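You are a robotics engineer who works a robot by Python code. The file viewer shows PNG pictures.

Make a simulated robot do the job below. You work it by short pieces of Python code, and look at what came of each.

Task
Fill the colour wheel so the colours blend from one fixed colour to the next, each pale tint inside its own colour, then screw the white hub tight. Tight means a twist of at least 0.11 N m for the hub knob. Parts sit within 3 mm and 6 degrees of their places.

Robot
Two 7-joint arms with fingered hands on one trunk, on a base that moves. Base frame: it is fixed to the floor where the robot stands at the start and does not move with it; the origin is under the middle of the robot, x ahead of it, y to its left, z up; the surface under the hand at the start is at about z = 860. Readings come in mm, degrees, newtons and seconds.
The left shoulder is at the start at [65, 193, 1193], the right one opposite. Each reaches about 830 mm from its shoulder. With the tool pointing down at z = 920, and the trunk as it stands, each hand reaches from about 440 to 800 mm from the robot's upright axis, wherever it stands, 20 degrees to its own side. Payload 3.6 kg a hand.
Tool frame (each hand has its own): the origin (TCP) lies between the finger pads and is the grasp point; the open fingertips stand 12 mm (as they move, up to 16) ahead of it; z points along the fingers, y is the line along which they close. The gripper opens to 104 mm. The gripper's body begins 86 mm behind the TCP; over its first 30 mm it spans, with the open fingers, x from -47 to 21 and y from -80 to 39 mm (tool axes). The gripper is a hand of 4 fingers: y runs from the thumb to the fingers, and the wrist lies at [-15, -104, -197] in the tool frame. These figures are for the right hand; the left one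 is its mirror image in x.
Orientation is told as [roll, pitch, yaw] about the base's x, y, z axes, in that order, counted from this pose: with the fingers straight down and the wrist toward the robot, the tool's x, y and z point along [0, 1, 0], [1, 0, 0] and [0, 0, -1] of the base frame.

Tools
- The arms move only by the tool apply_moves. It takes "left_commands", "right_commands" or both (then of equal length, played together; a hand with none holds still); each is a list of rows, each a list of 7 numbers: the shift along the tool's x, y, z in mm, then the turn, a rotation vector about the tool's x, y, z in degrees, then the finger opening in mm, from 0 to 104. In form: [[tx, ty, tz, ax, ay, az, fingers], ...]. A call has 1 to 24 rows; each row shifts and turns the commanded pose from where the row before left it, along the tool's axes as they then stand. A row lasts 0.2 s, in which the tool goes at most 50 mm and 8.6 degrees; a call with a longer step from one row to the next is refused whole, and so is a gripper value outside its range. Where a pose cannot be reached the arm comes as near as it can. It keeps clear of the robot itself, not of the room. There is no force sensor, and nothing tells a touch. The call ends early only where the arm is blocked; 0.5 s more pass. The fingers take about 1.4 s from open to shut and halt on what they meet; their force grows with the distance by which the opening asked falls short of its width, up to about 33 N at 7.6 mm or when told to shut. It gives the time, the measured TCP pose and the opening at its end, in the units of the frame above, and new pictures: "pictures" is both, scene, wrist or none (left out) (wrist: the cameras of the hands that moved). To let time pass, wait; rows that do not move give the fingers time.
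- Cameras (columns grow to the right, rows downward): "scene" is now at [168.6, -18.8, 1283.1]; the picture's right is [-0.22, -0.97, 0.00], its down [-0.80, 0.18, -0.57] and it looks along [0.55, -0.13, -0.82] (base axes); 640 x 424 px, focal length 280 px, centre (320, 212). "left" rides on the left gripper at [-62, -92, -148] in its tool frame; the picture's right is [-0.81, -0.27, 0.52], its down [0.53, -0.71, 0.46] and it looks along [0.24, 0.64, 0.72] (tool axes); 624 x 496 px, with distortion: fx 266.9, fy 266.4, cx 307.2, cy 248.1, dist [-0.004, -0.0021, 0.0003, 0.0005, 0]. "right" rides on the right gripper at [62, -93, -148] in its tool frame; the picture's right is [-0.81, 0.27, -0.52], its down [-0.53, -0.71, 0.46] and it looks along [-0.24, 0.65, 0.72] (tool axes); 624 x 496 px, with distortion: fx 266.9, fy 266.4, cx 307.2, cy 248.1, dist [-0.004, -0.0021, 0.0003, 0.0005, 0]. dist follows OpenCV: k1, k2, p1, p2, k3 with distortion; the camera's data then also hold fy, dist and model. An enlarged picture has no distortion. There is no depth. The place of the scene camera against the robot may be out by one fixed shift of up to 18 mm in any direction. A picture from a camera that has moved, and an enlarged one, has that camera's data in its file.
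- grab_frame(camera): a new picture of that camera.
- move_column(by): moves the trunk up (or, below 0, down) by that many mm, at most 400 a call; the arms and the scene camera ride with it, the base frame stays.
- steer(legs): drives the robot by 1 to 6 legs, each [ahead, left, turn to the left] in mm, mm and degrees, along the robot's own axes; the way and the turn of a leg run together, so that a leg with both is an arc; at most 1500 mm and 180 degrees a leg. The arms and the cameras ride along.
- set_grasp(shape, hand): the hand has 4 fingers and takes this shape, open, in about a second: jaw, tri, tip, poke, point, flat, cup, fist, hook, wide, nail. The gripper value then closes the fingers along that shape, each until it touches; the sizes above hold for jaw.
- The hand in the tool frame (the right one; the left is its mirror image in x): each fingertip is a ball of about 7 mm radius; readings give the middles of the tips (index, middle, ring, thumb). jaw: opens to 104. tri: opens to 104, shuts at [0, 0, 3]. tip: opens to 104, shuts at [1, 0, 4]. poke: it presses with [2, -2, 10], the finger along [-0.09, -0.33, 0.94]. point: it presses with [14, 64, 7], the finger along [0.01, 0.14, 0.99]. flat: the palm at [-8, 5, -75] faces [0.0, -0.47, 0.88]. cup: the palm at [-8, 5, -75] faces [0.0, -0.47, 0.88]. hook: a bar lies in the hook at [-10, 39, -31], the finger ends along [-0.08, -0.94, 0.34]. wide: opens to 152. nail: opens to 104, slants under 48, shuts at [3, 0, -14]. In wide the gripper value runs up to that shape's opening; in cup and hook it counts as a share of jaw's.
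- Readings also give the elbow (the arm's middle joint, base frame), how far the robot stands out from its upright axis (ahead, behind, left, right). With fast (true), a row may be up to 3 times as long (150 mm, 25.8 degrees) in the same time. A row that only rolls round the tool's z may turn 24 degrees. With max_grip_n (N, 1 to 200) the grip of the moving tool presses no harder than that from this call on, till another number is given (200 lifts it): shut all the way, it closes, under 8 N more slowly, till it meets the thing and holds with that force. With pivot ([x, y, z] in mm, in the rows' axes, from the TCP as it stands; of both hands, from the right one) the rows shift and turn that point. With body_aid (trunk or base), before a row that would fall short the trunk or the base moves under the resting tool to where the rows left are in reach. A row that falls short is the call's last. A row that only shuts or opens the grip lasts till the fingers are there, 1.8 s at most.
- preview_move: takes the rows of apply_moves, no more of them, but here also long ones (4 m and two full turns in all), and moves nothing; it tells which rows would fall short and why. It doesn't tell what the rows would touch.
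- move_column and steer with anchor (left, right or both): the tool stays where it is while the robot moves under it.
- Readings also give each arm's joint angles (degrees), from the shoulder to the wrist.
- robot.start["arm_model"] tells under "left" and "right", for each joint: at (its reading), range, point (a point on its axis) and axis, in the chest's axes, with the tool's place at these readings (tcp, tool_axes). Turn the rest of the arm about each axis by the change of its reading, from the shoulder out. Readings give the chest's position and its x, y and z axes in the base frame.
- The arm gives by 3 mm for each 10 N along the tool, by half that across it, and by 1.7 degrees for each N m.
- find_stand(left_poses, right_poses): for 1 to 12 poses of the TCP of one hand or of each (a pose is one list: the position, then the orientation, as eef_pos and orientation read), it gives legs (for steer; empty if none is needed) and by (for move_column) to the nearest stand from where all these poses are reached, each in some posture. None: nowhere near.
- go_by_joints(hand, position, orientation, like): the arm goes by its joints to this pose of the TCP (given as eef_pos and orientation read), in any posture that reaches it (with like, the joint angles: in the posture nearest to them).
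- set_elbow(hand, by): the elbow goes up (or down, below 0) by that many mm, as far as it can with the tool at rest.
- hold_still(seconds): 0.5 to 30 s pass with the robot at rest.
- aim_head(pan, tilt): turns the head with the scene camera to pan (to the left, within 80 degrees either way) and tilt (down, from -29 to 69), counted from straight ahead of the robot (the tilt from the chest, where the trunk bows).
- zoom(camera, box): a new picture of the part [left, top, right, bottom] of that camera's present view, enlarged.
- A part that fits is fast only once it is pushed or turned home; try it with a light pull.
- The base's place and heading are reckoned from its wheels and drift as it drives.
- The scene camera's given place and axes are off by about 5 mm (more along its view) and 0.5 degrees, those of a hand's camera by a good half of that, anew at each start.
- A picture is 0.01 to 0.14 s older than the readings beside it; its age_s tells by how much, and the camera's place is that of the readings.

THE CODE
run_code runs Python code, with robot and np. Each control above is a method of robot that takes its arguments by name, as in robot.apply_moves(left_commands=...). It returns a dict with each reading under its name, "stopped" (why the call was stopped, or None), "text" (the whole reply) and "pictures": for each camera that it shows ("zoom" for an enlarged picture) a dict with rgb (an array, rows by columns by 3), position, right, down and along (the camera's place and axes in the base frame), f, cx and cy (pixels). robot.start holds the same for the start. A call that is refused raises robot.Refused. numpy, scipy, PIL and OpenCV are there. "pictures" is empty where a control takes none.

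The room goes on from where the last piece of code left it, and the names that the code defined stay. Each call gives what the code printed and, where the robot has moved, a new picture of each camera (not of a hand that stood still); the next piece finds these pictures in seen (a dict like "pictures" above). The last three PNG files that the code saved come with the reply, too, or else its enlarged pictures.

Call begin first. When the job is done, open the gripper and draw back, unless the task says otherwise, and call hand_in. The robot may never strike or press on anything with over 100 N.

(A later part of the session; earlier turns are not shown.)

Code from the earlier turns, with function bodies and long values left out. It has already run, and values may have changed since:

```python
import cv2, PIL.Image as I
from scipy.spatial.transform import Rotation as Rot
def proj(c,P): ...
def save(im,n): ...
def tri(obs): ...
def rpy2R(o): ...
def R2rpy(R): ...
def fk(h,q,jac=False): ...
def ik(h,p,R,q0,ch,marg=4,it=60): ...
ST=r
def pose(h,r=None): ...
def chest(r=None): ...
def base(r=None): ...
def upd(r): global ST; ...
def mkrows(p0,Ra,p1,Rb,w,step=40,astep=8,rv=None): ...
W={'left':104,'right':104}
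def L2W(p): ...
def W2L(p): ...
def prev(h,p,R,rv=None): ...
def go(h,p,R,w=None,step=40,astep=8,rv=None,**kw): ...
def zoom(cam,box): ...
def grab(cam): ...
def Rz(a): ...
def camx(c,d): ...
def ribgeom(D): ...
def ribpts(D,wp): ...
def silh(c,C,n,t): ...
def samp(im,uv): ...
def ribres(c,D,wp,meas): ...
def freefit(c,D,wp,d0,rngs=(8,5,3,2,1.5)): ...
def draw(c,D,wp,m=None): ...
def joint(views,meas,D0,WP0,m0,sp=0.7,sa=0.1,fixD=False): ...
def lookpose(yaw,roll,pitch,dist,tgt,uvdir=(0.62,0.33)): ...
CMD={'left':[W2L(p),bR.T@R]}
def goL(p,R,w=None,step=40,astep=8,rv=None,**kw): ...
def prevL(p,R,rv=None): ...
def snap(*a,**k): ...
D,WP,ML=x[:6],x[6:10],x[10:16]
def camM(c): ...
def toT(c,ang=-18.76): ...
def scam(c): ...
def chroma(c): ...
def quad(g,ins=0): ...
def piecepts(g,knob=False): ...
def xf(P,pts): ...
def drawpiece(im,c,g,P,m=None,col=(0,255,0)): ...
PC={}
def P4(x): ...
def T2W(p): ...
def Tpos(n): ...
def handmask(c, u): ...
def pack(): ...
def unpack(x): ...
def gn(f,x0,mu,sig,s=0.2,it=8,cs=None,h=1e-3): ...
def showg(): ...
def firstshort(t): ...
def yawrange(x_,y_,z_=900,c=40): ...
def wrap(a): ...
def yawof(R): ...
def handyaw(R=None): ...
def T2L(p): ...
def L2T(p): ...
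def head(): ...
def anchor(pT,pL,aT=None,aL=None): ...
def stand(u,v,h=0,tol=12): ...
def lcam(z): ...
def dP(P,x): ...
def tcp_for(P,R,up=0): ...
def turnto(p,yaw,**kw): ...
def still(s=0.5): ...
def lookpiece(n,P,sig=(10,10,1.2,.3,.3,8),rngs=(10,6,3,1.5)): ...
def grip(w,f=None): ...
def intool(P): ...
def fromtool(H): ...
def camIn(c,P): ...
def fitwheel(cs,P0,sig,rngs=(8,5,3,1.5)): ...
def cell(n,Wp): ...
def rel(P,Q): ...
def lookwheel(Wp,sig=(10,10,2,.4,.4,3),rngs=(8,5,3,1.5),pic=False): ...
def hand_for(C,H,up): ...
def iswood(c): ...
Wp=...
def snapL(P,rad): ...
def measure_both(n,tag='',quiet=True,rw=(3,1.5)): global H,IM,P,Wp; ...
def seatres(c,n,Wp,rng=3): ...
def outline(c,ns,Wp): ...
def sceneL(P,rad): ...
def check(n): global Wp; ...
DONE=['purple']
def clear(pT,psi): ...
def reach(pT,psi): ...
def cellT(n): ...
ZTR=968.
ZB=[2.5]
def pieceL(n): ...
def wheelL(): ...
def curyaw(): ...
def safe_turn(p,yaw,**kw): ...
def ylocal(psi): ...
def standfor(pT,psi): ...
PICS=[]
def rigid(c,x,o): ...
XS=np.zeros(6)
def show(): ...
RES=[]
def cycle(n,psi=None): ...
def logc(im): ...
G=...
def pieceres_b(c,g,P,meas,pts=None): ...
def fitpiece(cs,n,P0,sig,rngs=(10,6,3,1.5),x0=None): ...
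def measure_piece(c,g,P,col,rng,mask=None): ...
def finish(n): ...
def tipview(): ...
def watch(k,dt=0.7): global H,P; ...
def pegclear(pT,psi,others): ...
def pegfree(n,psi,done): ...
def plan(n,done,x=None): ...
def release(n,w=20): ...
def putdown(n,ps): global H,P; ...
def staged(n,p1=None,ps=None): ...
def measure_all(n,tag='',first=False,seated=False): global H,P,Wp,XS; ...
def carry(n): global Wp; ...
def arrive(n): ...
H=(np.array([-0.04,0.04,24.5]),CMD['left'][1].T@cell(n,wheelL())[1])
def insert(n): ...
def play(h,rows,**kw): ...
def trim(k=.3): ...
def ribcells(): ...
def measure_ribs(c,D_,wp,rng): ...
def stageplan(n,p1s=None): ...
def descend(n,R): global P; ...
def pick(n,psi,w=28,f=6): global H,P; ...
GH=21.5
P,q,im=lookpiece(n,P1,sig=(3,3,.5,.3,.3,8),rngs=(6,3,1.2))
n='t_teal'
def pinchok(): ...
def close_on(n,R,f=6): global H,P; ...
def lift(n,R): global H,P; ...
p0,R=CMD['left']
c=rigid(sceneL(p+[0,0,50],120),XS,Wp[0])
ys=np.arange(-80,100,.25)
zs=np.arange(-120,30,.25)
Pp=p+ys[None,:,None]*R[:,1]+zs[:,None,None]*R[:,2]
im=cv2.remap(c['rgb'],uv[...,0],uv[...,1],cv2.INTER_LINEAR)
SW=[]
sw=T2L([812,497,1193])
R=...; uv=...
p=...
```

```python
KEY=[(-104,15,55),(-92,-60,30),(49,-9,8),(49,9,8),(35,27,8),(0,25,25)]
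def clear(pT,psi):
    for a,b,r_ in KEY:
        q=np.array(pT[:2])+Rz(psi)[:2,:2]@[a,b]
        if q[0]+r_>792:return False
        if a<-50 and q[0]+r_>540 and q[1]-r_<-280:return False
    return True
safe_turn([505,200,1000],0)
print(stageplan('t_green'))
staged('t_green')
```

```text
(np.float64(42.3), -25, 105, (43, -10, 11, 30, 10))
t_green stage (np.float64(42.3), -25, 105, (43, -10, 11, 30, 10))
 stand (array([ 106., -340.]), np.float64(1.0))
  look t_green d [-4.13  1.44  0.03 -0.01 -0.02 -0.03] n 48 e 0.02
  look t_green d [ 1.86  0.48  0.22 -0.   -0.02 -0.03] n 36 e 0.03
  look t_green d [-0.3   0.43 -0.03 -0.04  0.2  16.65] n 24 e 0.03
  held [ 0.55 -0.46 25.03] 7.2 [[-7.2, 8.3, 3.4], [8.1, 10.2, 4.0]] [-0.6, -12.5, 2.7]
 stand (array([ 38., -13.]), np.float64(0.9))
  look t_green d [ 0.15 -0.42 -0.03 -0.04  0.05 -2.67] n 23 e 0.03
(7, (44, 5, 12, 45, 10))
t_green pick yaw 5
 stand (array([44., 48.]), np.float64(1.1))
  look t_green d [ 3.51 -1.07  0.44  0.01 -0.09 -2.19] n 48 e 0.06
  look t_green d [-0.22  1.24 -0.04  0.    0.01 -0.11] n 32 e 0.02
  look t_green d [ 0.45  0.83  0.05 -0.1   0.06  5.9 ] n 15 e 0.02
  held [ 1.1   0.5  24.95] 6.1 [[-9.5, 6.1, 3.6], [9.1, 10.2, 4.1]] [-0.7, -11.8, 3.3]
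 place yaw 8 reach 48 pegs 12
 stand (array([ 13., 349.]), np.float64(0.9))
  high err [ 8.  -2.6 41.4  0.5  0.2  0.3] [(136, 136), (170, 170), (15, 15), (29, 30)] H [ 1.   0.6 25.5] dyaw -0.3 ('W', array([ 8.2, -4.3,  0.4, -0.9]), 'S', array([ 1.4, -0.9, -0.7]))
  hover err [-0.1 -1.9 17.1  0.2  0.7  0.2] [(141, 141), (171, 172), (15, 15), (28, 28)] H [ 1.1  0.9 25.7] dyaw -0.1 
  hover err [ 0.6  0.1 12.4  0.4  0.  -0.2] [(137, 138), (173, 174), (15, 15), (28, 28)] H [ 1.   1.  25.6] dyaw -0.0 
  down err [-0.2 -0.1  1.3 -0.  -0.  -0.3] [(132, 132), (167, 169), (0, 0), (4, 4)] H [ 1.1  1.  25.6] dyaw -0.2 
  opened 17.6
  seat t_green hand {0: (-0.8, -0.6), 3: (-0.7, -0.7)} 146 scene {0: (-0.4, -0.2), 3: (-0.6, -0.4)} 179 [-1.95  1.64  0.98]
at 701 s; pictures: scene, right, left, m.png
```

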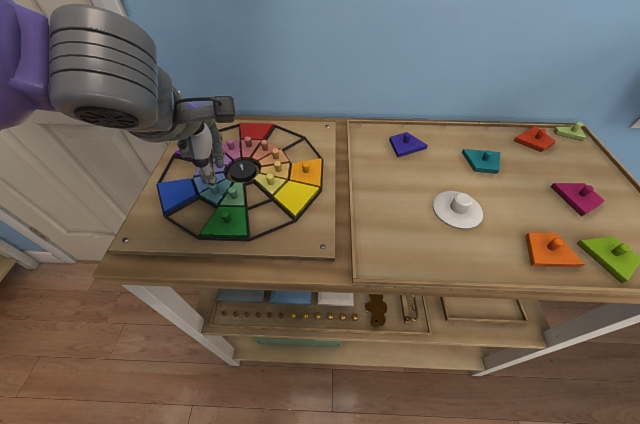

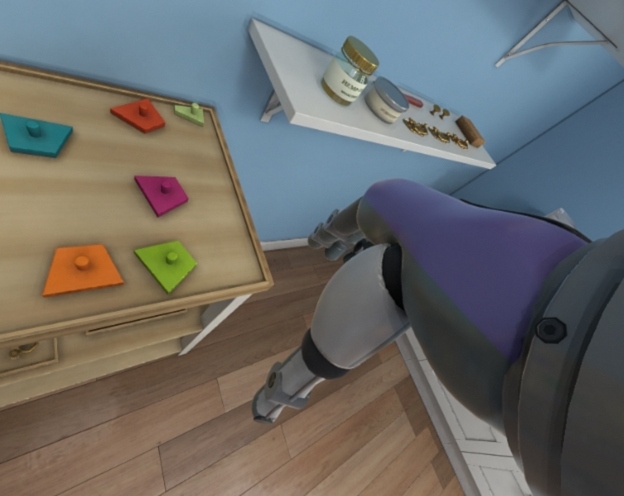

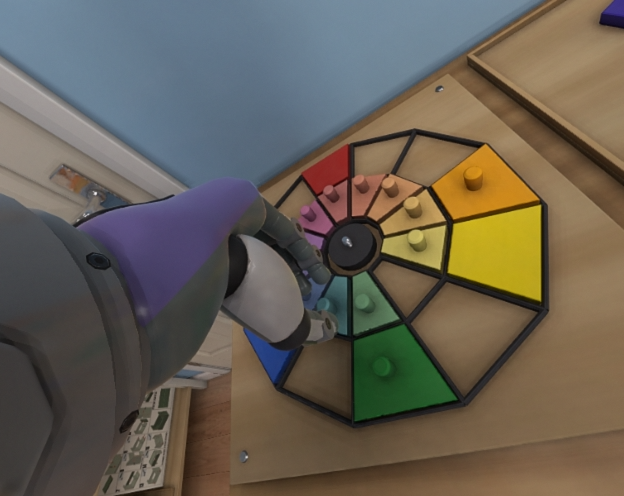

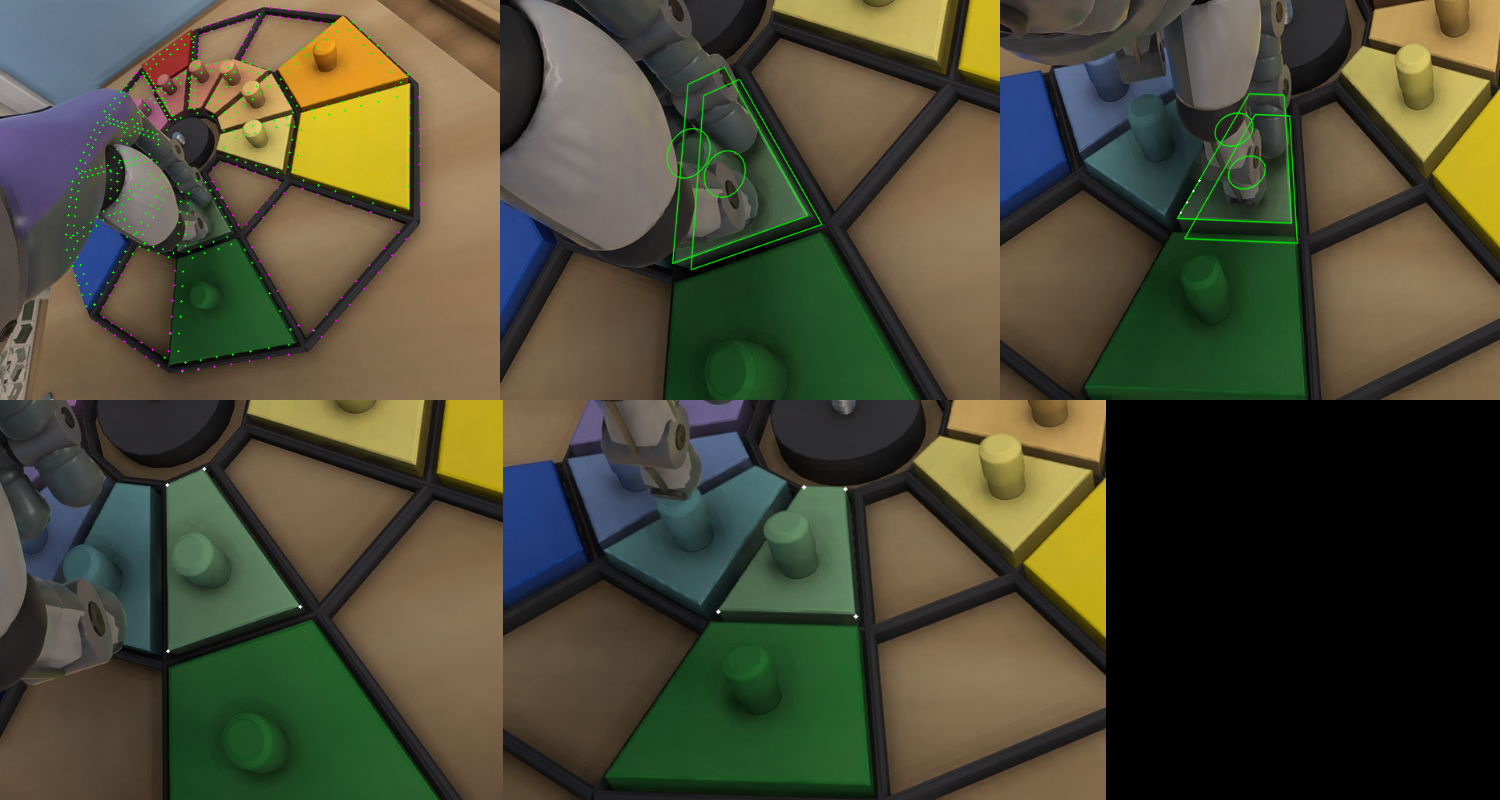

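```python
print(plan('redor',DONE));cycle('redor',50)
```

```text
(-66, (42, 65, -1, 26, 23))
redor pick yaw 50
 stand (array([  98., -314.]), np.float64(0.5))
  look redor d [ 3.37  0.44  0.37 -0.01 -0.06 -0.17] n 48 e 0.04
  look redor d [-0.73  1.36  0.1  -0.   -0.01  0.07] n 33 e 0.03
  look redor d [ 1.15  0.53  0.01 -1.01  0.26 -0.04] n 22 e 0.04
  held [-0.23  1.15 24.99] 7.0 [[-8.7, 8.8, 4.5], [7.7, 11.6, 4.1]] [-0.6, -12.0, 3.1]
 place yaw -16 reach 12 pegs 20
 stand (array([110., 309.]), np.float64(-0.3))
  high err [-5.6  1.2 41.  -2.1  0.6  0.3] [(58, 58), (175, 175), (22, 22), (35, 35)] H [-0.5  1.2 24.8] dyaw 0.0 ('W', array([ 5.2, -2.2,  0.6, -1. ]), 'S', array([4.6, 0.6, 0.2]))
  hover err [-0.2 -0.5 17.3  0.6  0.2 -1.4] [(41, 41), (162, 162), (22, 22), (36, 36)] H [-0.4  1.1 24.7] dyaw -1.2 
  down err [ 0.4  0.5  1.  -0.3  0.2  0.2] [(34, 34), (163, 163), (5, 5), (12, 12)] H [-0.1  1.5 24.6] dyaw 0.1 
  opened 20.7
  seat redor hand {1: (-1.3, -0.4), 2: (-0.8, -0.3)} 56 scene {1: (-1.9, -1.3), 2: (-2.0, -1.6)} 165 [-6.87 -1.67  0.13]
at 732 s; pictures: scene, right, left, m.png
```

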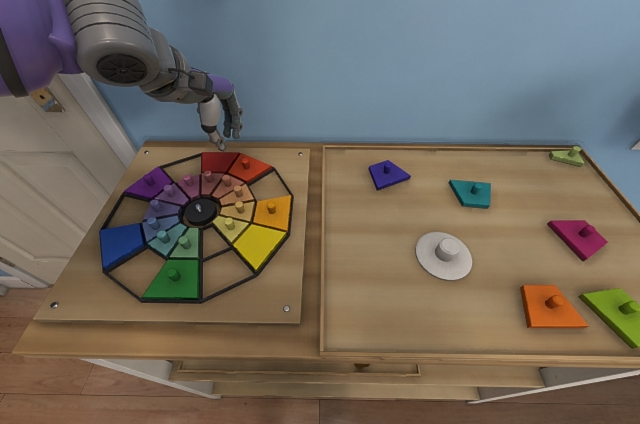

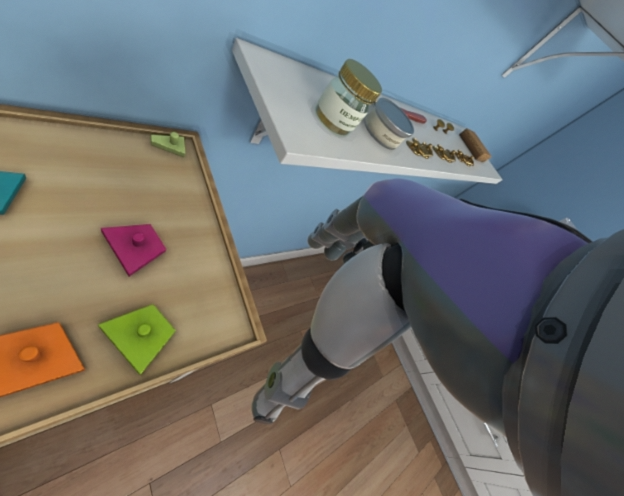

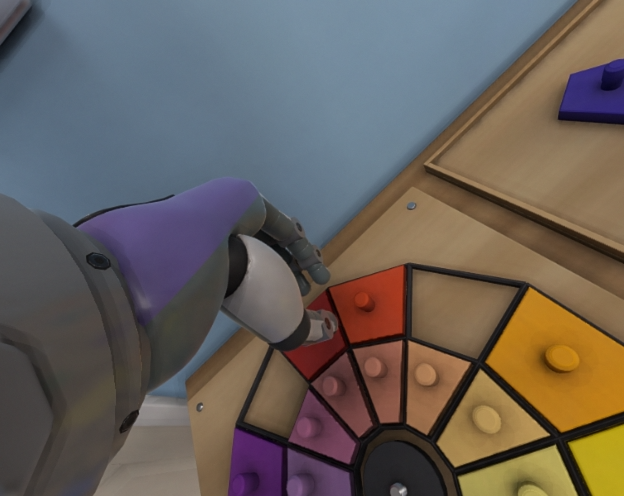

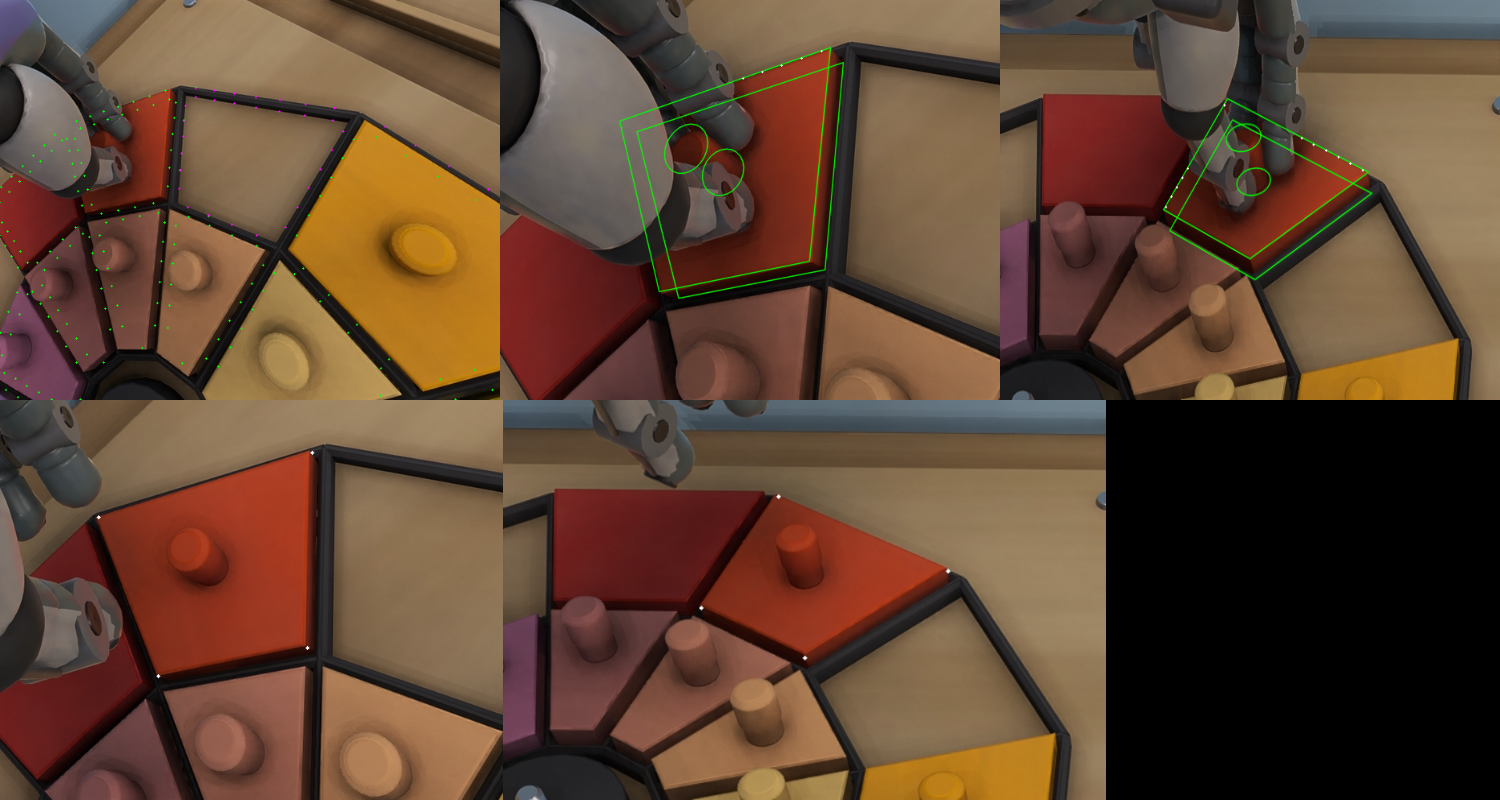

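```python
p0=CMD['left'][0];goL([p0[0],p0[1],ZTR],CMD['left'][1]);safe_turn([500,260,1000],0)
pr,Rr=pose('right');CR=[W2L(pr),base()[1].T@Rr]
def goR(p,R,w=None,step=30,astep=7,**kw):
    global CR
    if w is not None:W['right']=w
    p=np.array(p,float);rows=mkrows(CR[0],CR[1],p,R,W['right'],step,astep)
    t=robot.preview_move(right_commands=rows[:24])['text']
    if not t.startswith('every'):raise RuntimeError(t[:400])
    r=play('right',rows,**kw);CR=[p,R]
    print('  R',L2T(r['right_eef_pos'] and W2L(r['right_eef_pos'])).round(1),(W2L(r['right_eef_pos'])-p).round(1),'elbow',L2T(W2L(r['right_elbow'])).round(),r['right_joint angles'])
    if r.get('stopped'):raise RuntimeError('stopped')
    return r
goR([380,-380,1060],rpy2R([0,0,-45]))
upd(robot.set_grasp(shape='tri',hand='right'))
goR([500,-170,990],rpy2R([0,0,-50]),w=28)
print(stand(105,20),ST['stands out'])
```

```text
R [ 493.5  -74.1 1059.5] [ 0.  -2.3 -0.5] elbow [ 196. -207. 1215.] [68.1, 93.1, -28.4, 138.1, -115.2, 97.4, -92.6]
  R [611.1 140.2 991.1] [0.6 0.3 1.1] elbow [ 437.  -66. 1195.] [116.3, 39.5, -92.0, 115.3, -121.4, 109.3, -58.8]
(array([104.,  24.]), np.float64(0.4)) [551.0, 260.0, 547.0, 430.0]
at 742 s; pictures: scene, right, left
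```

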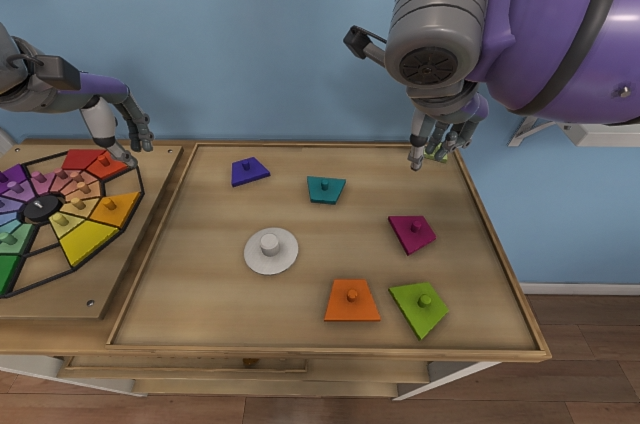

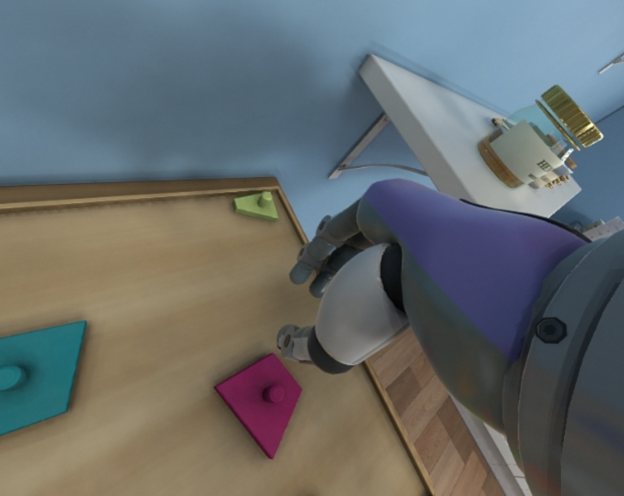

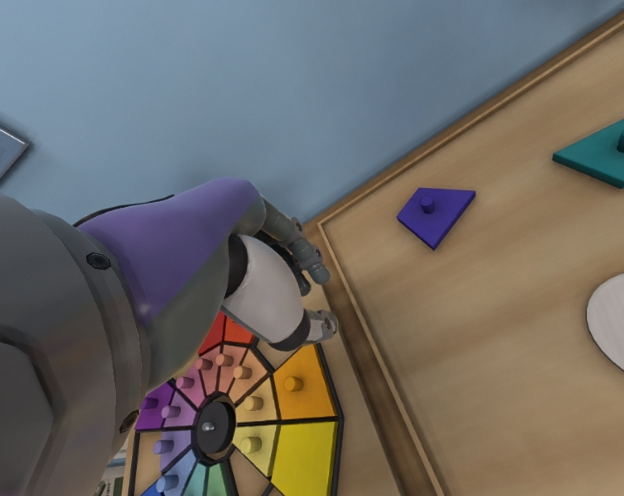

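```python
def camsnap(cam,Pl,rad,corr):
    z=snap(cam,L2W(Pl),rad);return camIn(camx(z,corr),base()[:2])
zb=ZB[0];found={}
for n in ('indigo','teal'):
    P=(T2L(PC[n]['x'][:3]),Rz(PC[n]['x'][3]-head()));c=camsnap('left',P[0],70,ML)
    P1,q=fitpiece([c],n,P,(12,12,.8,.2,.2,3),(16,10,5,2,1.2));found[n]=P1;print(n,q['x'],q['n'],q['e'])
a=found['teal'][0]-found['indigo'][0];b=PC['teal']['x'][:3]-PC['indigo']['x'][:3]
print(np.linalg.norm(a),np.linalg.norm(b),np.degrees(np.arctan2(a[1],a[0])-np.arctan2(b[1],b[0])),[wrap(yawof(found[n][1])-PC[n]['x'][3]) for n in found],-head())
anchor(PC['indigo']['x'][:3],found['indigo'][0],0,np.mean([wrap(yawof(found[n][1])-PC[n]['x'][3]) for n in found]))
ims=[]
for n in ('teal','magenta','t_lime'):
    P=(T2L(PC[n]['x'][:3]),Rz(PC[n]['x'][3]-head()));c=camsnap('right',P[0],60,np.zeros(6))
    P1,q=fitpiece([c],n,P,(12,12,3,.4,.4,3),(16,10,5,2,1.2));print(n,q['x'],q['n'],q['e'],P1[0])
    ims.append(drawpiece(c['rgb'].copy(),c,G[PC[n]['kind']],P1,q['m'][0])[:494])
save(np.hstack(ims),'m.png')
```

```text
indigo [-3.37  2.16 -0.01  0.   -0.    0.66] 48 0.01
teal [-1.74  2.01 -0.01  0.01  0.01  0.79] 21 0.02
163.71501359611668 164.08505109354195 0.16900838154684392 [np.float64(0.2670472475300869), np.float64(0.39974244816042415)] -0.3897374933453648
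teal [-3.65  4.55  2.24 -0.01 -0.   -0.25] 27 0.02 [537.68  -9.88 868.64]
magenta [-5.8   3.79  2.56 -0.09 -0.04 -0.55] 48 0.06 [ 442.33 -160.79  868.96]
t_lime [-3.72  1.3   2.93 -0.23 -0.02 -0.21] 44 0.05 [ 645.49 -250.61  869.33]
at 742 s; pictures: m.png
```

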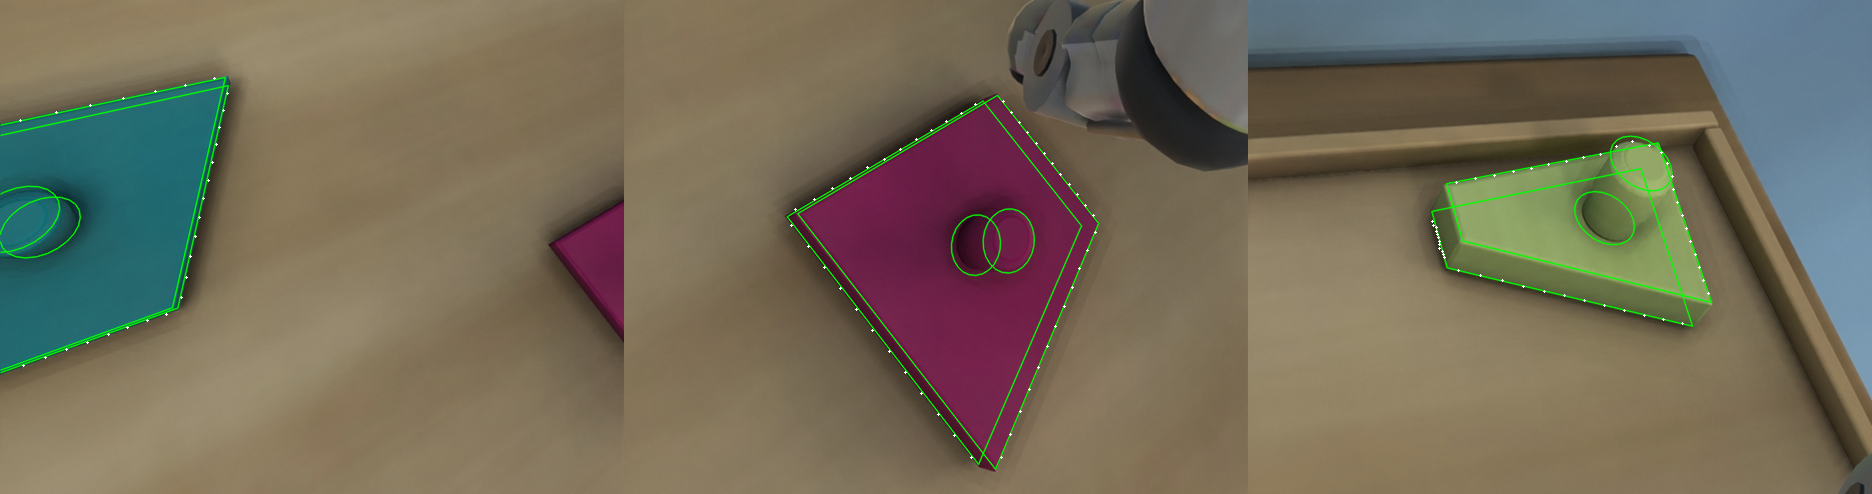

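```python
MR=np.r_[camM(c).T@np.array([4.4,-3.2,-2.6]),0,0,0]
n='t_lime';P=(T2L(PC[n]['x'][:3]),Rz(PC[n]['x'][3]-head()))
RR_=Rot.from_euler('y',-10,degrees=True).as_matrix()@rpy2R([0,0,-68])
def tcpR(P,up): return P[0]+[0,0,GH+up]-RR_@np.array([0,0,3.5])
def shelfgap():
    cp,cR=chest();p,R,J,pts=fk('right',ST['right_joint angles'],True)
    pts=np.array([L2T(W2L(cR@v+cp)) for v in pts]);seg=np.linspace(pts[3],pts[5],30)
    d=np.maximum(np.c_[557-seg[:,0],seg[:,1]+299,seg[:,2]-1068],0)
    print('  forearm axis to shelf',np.linalg.norm(d,axis=1).min().round(),'wrist',pts[5].round())
shelfgap()
goR(tcpR(P,70)+[-70,30,0],RR_);shelfgap()
goR(tcpR(P,40)+[-30,0,0],RR_);shelfgap()
c=camsnap('right',P[0],60,MR)
P,q=fitpiece([c],n,P,(6,6,1.5,.4,.4,3),(8,4,2,1.2));print(q['x'],q['n'],q['e'])
im=drawpiece(c['rgb'].copy(),c,G['i'],P,q['m'][0])
pr,Rr=pose('right')
for t in ST['right_fingertips']:
    w=W2L(pr+Rr@np.array(t));uv=proj(c,w)-.5;cv2.circle(im,(int(uv[0]),int(uv[1])),int(7*c['f']/((w-c['position'])@c['along'])),(255,0,0),1)
save(im,'m.png');print(ST['right_fingertips'])
```

```text
forearm axis to shelf 166.0 wrist [ 527.  -68. 1188.]
  R [ 685.3 -190.   960.7] [ 2.1  6.5 -0.6] elbow [ 433. -332. 1194.] [117.2, 37.6, -100.9, 98.3, -127.1, 100.2, -47.9]
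  forearm axis to shelf 137.0 wrist [ 598.  -99. 1146.]
  R [ 723.5 -219.5  931.9] [0.5 7.2 0.6] elbow [ 439. -325. 1182.] [114.2, 36.5, -102.2, 86.8, -129.8, 91.6, -53.9]
  forearm axis to shelf 109.0 wrist [ 637. -129. 1116.]
[ 0.26  1.09  1.21 -0.16 -0.03 -0.11] 48 0.07
[[9.1, 21.0, 4.3], [-8.5, 19.0, 3.1], [-25.0, -6.4, -55.2], [-0.6, -22.1, 3.1]]
at 744 s; pictures: scene, right, m.png
```

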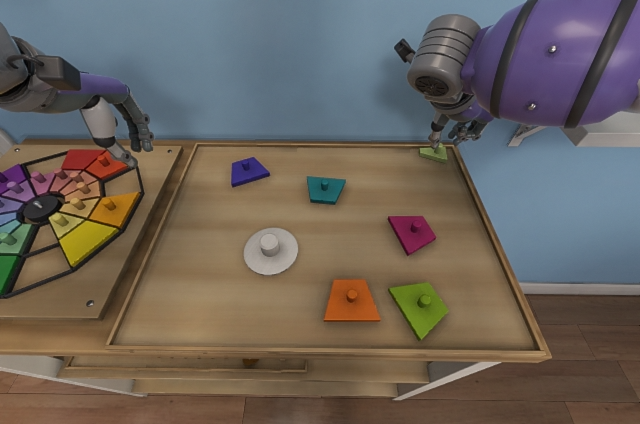

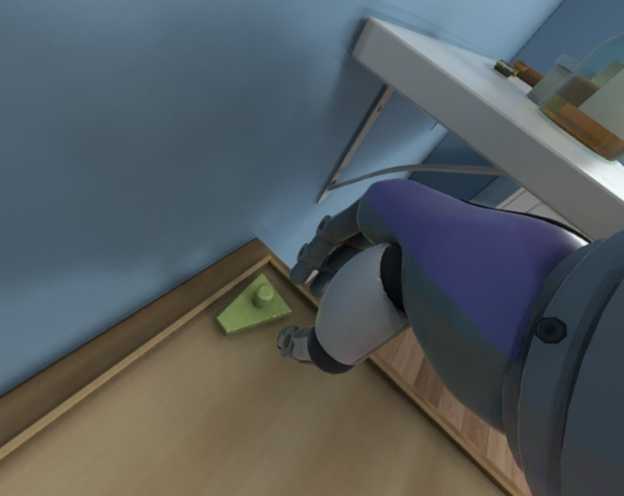

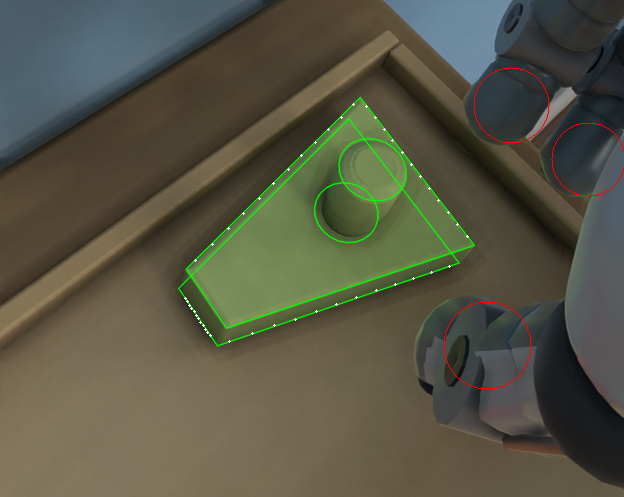

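```python
r=upd(robot.set_elbow(hand='right',by=30));shelfgap()
CR[0]=CR[0]+[1,6.8,0];CR[1]=Rz(.4)@CR[1]
def lookR(sig=(3,3,1,.3,.3,2),rngs=(5,2,1.2)):
    global P
    c=camsnap('right',P[0]+[0,0,10],50,MR);P,q=fitpiece([c],n,P,sig,rngs)
    pr,Rr=pose('right');Ht=(L2W(P[0]+[0,0,GH])-pr)@Rr
    print('  piece',q['x'],q['n'],q['e'],'peg in tool',Ht)
    im=drawpiece(c['rgb'].copy(),c,G['i'],P,q['m'][0])
    return im[:494],Ht
goR(tcpR(P,24),RR_,step=15);shelfgap()
im1,Ht=lookR()
d=RR_@Ht+[0,0,24]-RR_@[0,0,3.5];print(d)
goR(CR[0]+d*[1,1,.5]+[0,0,-24],RR_,step=8);shelfgap()
im2,Ht=lookR()
s_=sceneL(P[0]+[0,0,20],70)
save(np.hstack([im1,im2,cv2.resize(s_['rgb'],(745,494))]),'m.png')
```

```text
forearm axis to shelf 123.0 wrist [ 638. -128. 1116.]
  R [ 752.2 -227.   916.5] [-1.  -1.2 -0.1] elbow [ 452. -302. 1199.] [118.3, 31.0, -112.7, 76.3, -123.4, 82.4, -54.3]
  forearm axis to shelf 113.0 wrist [ 668. -136. 1102.]
  piece [ 0.09 -0.69  0.3  -0.04 -0.02 -0.06] 40 0.02 peg in tool [-2.44 -1.56 26.99]
[1.27 0.53 0.37]
  R [ 754.9 -226.8  893.9] [ 0.4 -1.5  1.2] elbow [ 454. -295. 1181.] [115.7, 29.7, -113.2, 73.7, -124.7, 80.3, -53.5]
  forearm axis to shelf 102.0 wrist [ 670. -135. 1079.]
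  piece [-0.35  1.28 -0.09  0.02  0.05 -0.27] 31 0.1 peg in tool [-1.34 -2.24  4.28]
at 747 s; pictures: scene, right, m.png
```

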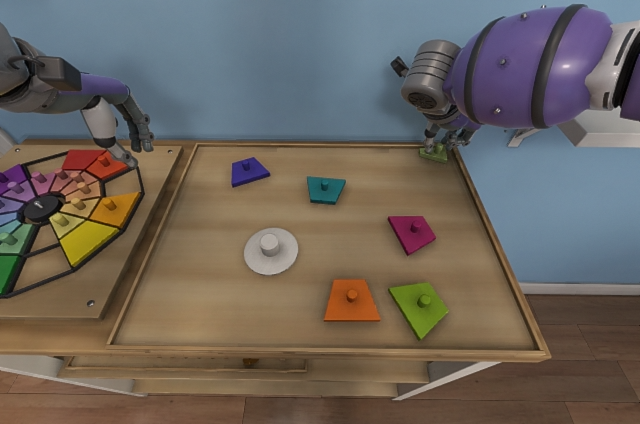

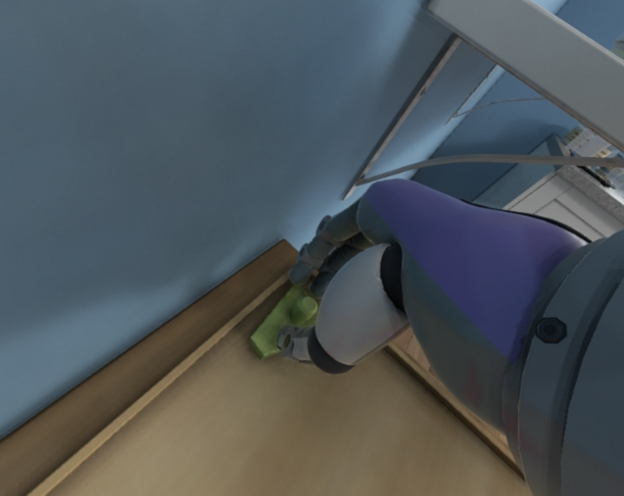

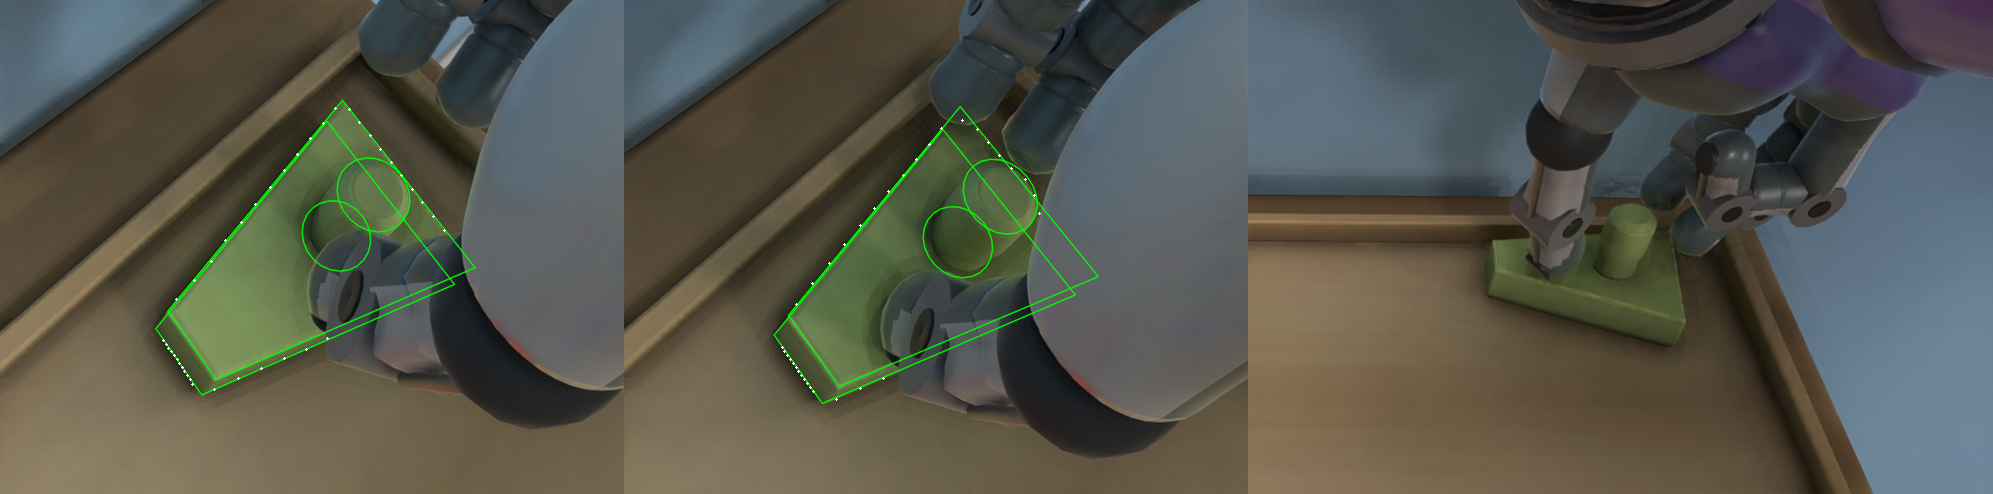

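```python
goR(CR[0]+RR_@[-1,-1.5,0]+[0,0,-.7],RR_)
W['right']=0;play('right',[[0,0,0,0,0,0,0]],max_grip_n=6);still();print(ST['right_width'],ST['right_fingertips'])
ft=np.array(ST['right_fingertips']);gap=(ft[0,1]+ft[1,1])/2-ft[3,1];print(gap);assert 17<gap<25
z0=CR[0][2]
goR(CR[0]+[-4,2,8],RR_,step=4);P=(P[0]+[-4,2,8],P[1])
im1,Ht=lookR(sig=(3,3,2,2,2,10),rngs=(6,3,1.2));save(im1,'m.png')
assert abs(Ht-[0,0,3.5]).max()<4
d=T2L([665,-105,0])-P[0];d[2]=0
goR(CR[0]+d,RR_,step=15);P=(P[0]+d,P[1]);shelfgap()
im2,Ht=lookR(sig=(3,3,2,2,2,10),rngs=(6,3,1.2))
goR([CR[0][0],CR[0][1],z0-.5],RR_,step=3);P=(P[0]-[0,0,8],P[1])
W['right']=28;play('right',[[0,0,0,0,0,0,28]])
goR(CR[0]+[0,0,22],RR_,step=7);goR(CR[0]+[-30,0,45],RR_)
im3,Ht=lookR(sig=(4,4,1,.3,.3,10),rngs=(6,3,1.2))
PC[n]['x']=np.r_[L2T(P[0])[:2],866.4,wrap(yawof(P[1])+head())];print(PC[n]['x'])
save(np.hstack([im1,im2,im3]),'m.png')
```

```text
R [ 753.9 -226.3  892.7] [ 0.9 -2.   0.9] elbow [ 454. -295. 1181.] [115.6, 29.7, -113.2, 74.2, -124.8, 80.4, -53.0]
5.9 [[8.6, 6.9, 3.6], [-9.5, 10.3, 4.8], [-24.7, -6.8, -58.8], [0.1, -13.0, 2.6]]
21.6
  R [ 748.6 -224.5  900.3] [-0.4 -2.4  0.5] elbow [ 449. -299. 1188.] [116.7, 30.5, -113.0, 76.4, -124.6, 81.8, -52.5]
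  piece [-1.2   2.08  0.62 -0.83  0.44 -0.62] 28 0.03 peg in tool [ 0.65 -3.52  2.27]
  R [ 667.  -107.1  901.7] [ 1.3 -1.   1.9] elbow [ 470. -258. 1193.] [117.4, 22.7, -111.9, 94.2, -121.4, 96.8, -32.6]
  forearm axis to shelf 151.0 wrist [ 582.  -15. 1086.]
  piece [ 1.14  0.96  0.85 -1.02  0.07  1.03] 29 0.03 peg in tool [-0.14 -3.35  2.7 ]
  R [ 667.9 -107.4  893.4] [ 2.3 -1.3  2.1] elbow [ 468. -259. 1188.] [116.5, 22.4, -112.4, 93.6, -122.1, 96.2, -32.3]
  R [ 666.2 -106.7  914.4] [ 0.6 -0.6  1.1] elbow [ 466. -262. 1197.] [118.7, 23.1, -111.1, 95.0, -120.4, 97.9, -33.3]
  R [ 635.2 -106.4  961.1] [-0.5 -0.4  2.8] elbow [ 458. -274. 1235.] [126.2, 25.7, -111.6, 105.2, -114.0, 101.6, -29.2]
  piece [-0.12 -0.86 -0.14  0.02  0.01  4.37] 48 0.03 peg in tool [17.32  4.99 74.77]
[ 666.02 -104.91  866.4   -95.02]
at 758 s; pictures: scene, right, m.png
```

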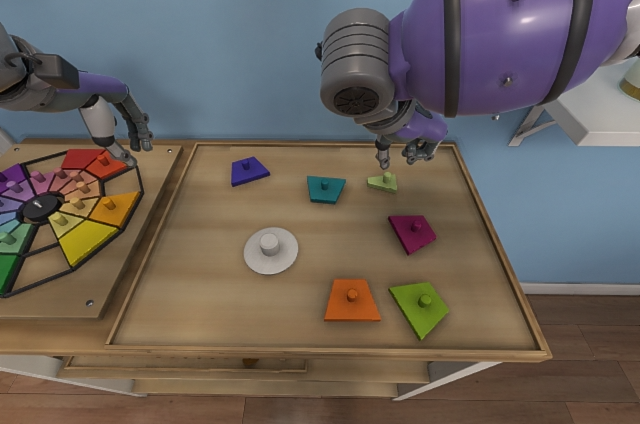

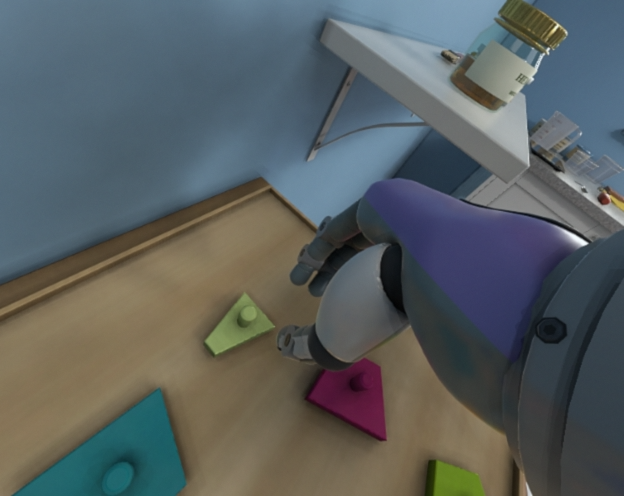

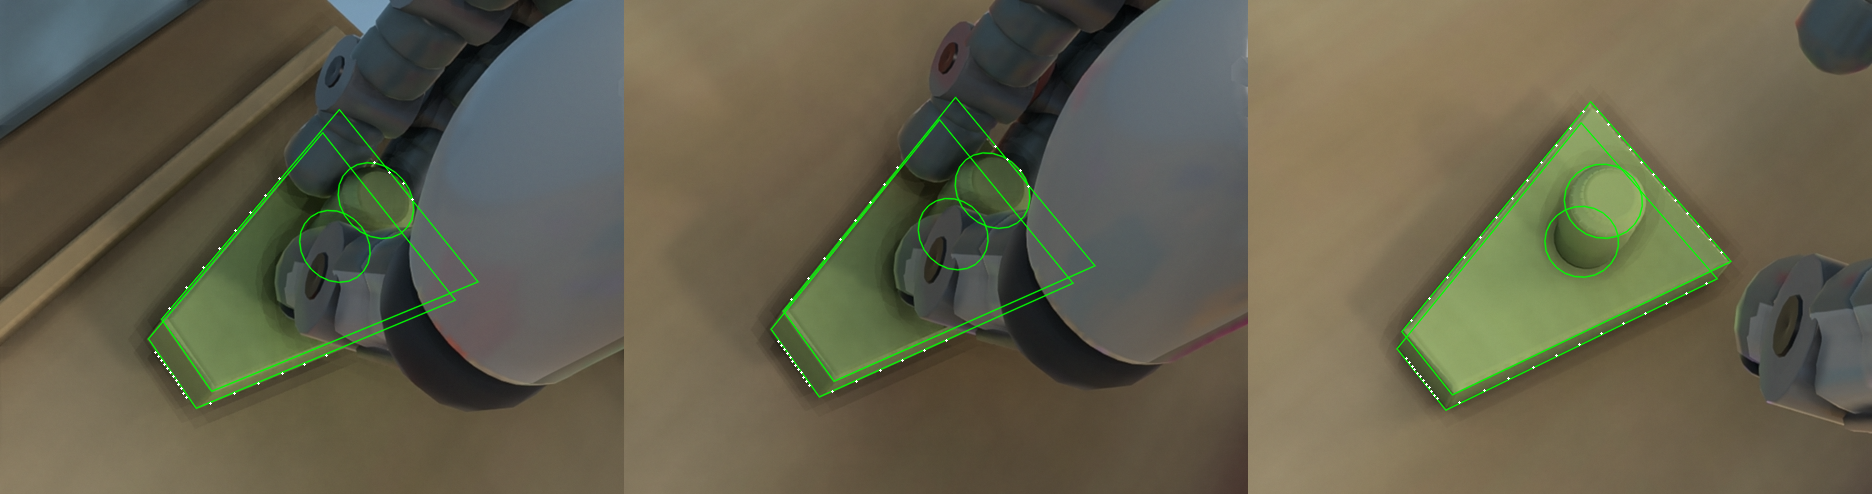

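```python
goR([470,-150,1010],rpy2R([0,0,-50]))
print(stand(40,250))
goR([380,-380,1060],rpy2R([0,0,-45]));goR([250,-500,1130],rpy2R([0,0,-45]));print(ST['stands out'])
print(plan('t_lime',DONE))
cycle('t_lime',65)
```

```text
R [ 575.4 -124.9 1011.6] [ 0.4 -1.1  1.6] elbow [ 426. -328. 1272.] [134.9, 36.5, -108.5, 121.2, -107.8, 101.5, -47.7]
(array([ 39., 248.]), np.float64(-0.0))
  R [ 415.1 -134.6 1062.8] [-3.9 -2.2  2.8] elbow [ 121. -258. 1194.] [146.9, 92.4, -104.2, 138.2, -116.0, 101.0, -95.0]
  R [ 284.3 -254.5 1129.6] [-4.8 -2.2 -0.4] elbow [ -41. -225. 1170.] [137.2, 122.6, -77.7, 134.1, -107.3, 99.7, -131.9]
[552.0, 260.0, 546.0, 558.0]
(-55, (43, 80, 25, 43, 11))
t_lime pick yaw 65
 stand (array([  97., -309.]), np.float64(-0.8))
  look t_lime d [-2.09 -2.83 -0.31 -0.03 -0.01  0.71] n 48 e 0.01
  look t_lime d [ 0.76 -0.95 -0.23 -0.03  0.01 -0.35] n 37 e 0.04
  look t_lime d [-0.23  0.62  0.04  0.03 -0.43  3.01] n 12 e 0.1
  held [ 0.76  0.47 24.96] 5.9 [[-8.9, 6.7, 4.0], [8.6, 9.9, 4.5]] [0.8, -12.6, 2.7]
 place yaw 8 reach 48 pegs 5
 stand (array([ 23., 313.]), np.float64(-1.2))
  high err [ 6.9 -7.3 43.2  0.  -1.1  4.6] [(99, 100), (132, 134), (12, 13), (26, 29)] H [ 0.7  0.1 24.9] dyaw 3.8 ('W', array([10.3, -4.2, -0.7, -1.2]), 'S', array([-0.2, -5.3, -1. ]))
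  hover err [-0.8  0.7 16.9 -0.1  1.6 -1.4] [(91, 92), (117, 119), (12, 12), (24, 27)] H [ 0.8  0.1 24.5] dyaw -1.4 
  hover err [ 0.2 -0.8 12.9 -0.4 -1.4  0.8] [(92, 92), (119, 120), (12, 12), (23, 27)] H [ 1.1 -0.5 24.2] dyaw 0.7 
  down err [ 1.4  0.5  4.5 -0.   0.4 -1.2] [(90, 90), (120, 121), (4, 5), (11, 13)] H [ 0.9 -1.3 24.4] dyaw -1.4 
NOT SEATED
at 795 s; pictures: scene, right, left, m.png
```

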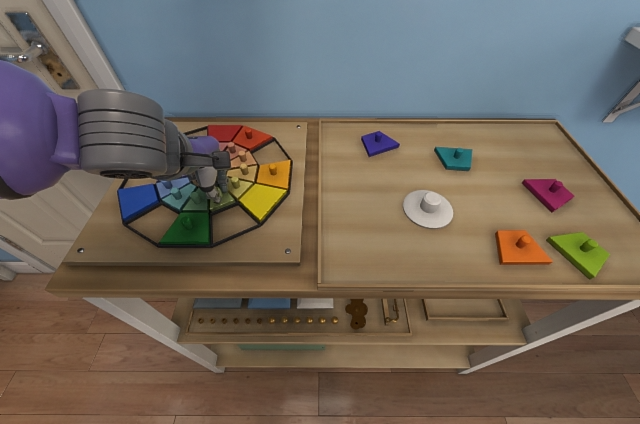

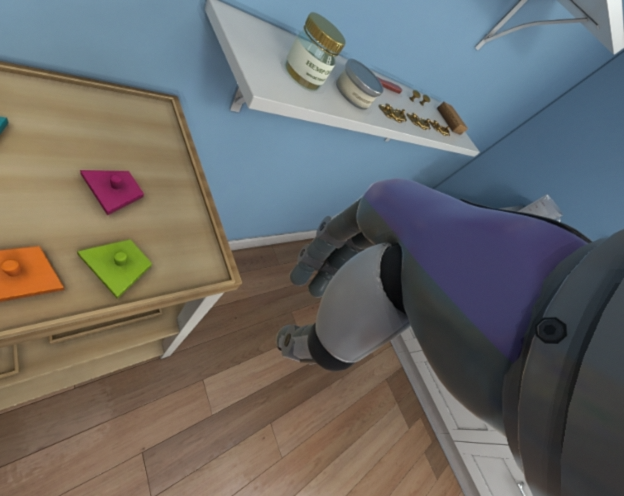

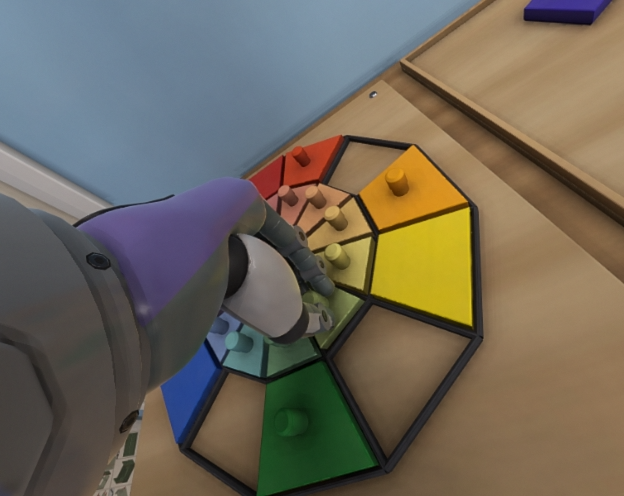

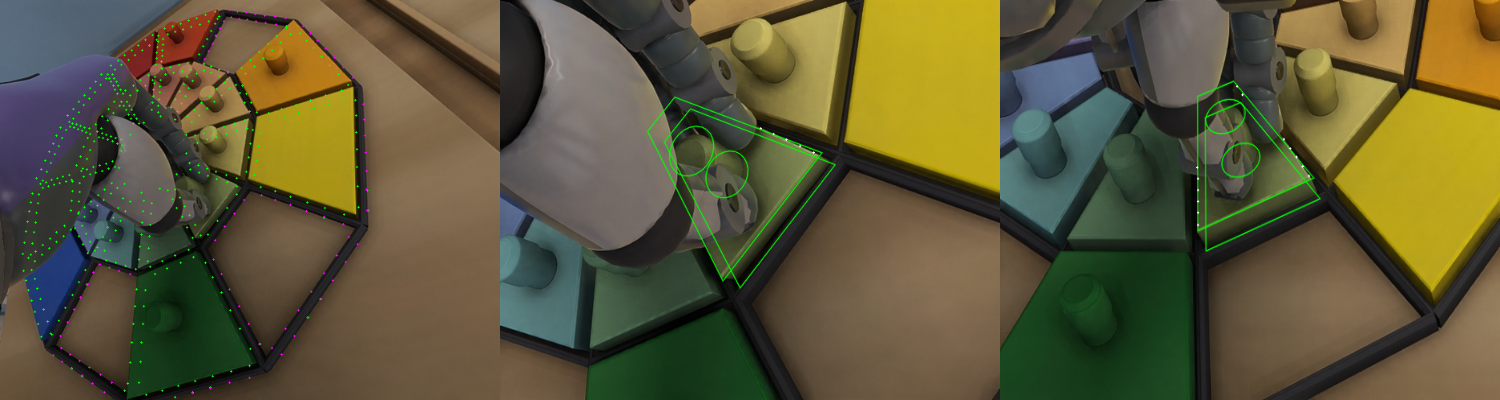

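```python
n='t_lime'
print(ST['left_fingertips'],RES[-3:])
s1=sceneL(P[0]+[0,0,15],75)
goL(CMD['left'][0]+[0,0,12],CMD['left'][1],step=6);still()
e,cnt=measure_all(n,'lifted');print(RES[-1],R2rpy(CMD['left'][1]))
PICS.append(cv2.resize(s1['rgb'],(906,600)));show()
```

```text
[[-8.5, 6.0, 3.4], [8.9, 8.6, 4.3], [25.4, -4.4, -63.2], [1.4, -13.6, 3.3]] [array([ 1.44,  2.07, -0.45, -0.05,  0.18,  0.25]), array([ 0.89,  2.3 , -0.93, -0.01,  0.14,  0.1 ]), array([ 0.27,  1.9 ,  4.92, -0.04, -0.11,  0.48])]
  lifted err [ 0.2 -0.6 11.3 -0.7 -0.8 -2. ] [(88, 88), (119, 120), (11, 12), (20, 27)] H [ 1.6 -0.1 24.2] dyaw -0.8 
[-0.2   3.68 -0.48  0.12  0.4   0.58] [-0.05 -1.09  3.62]
at 796 s; pictures: scene, left, m.png
```

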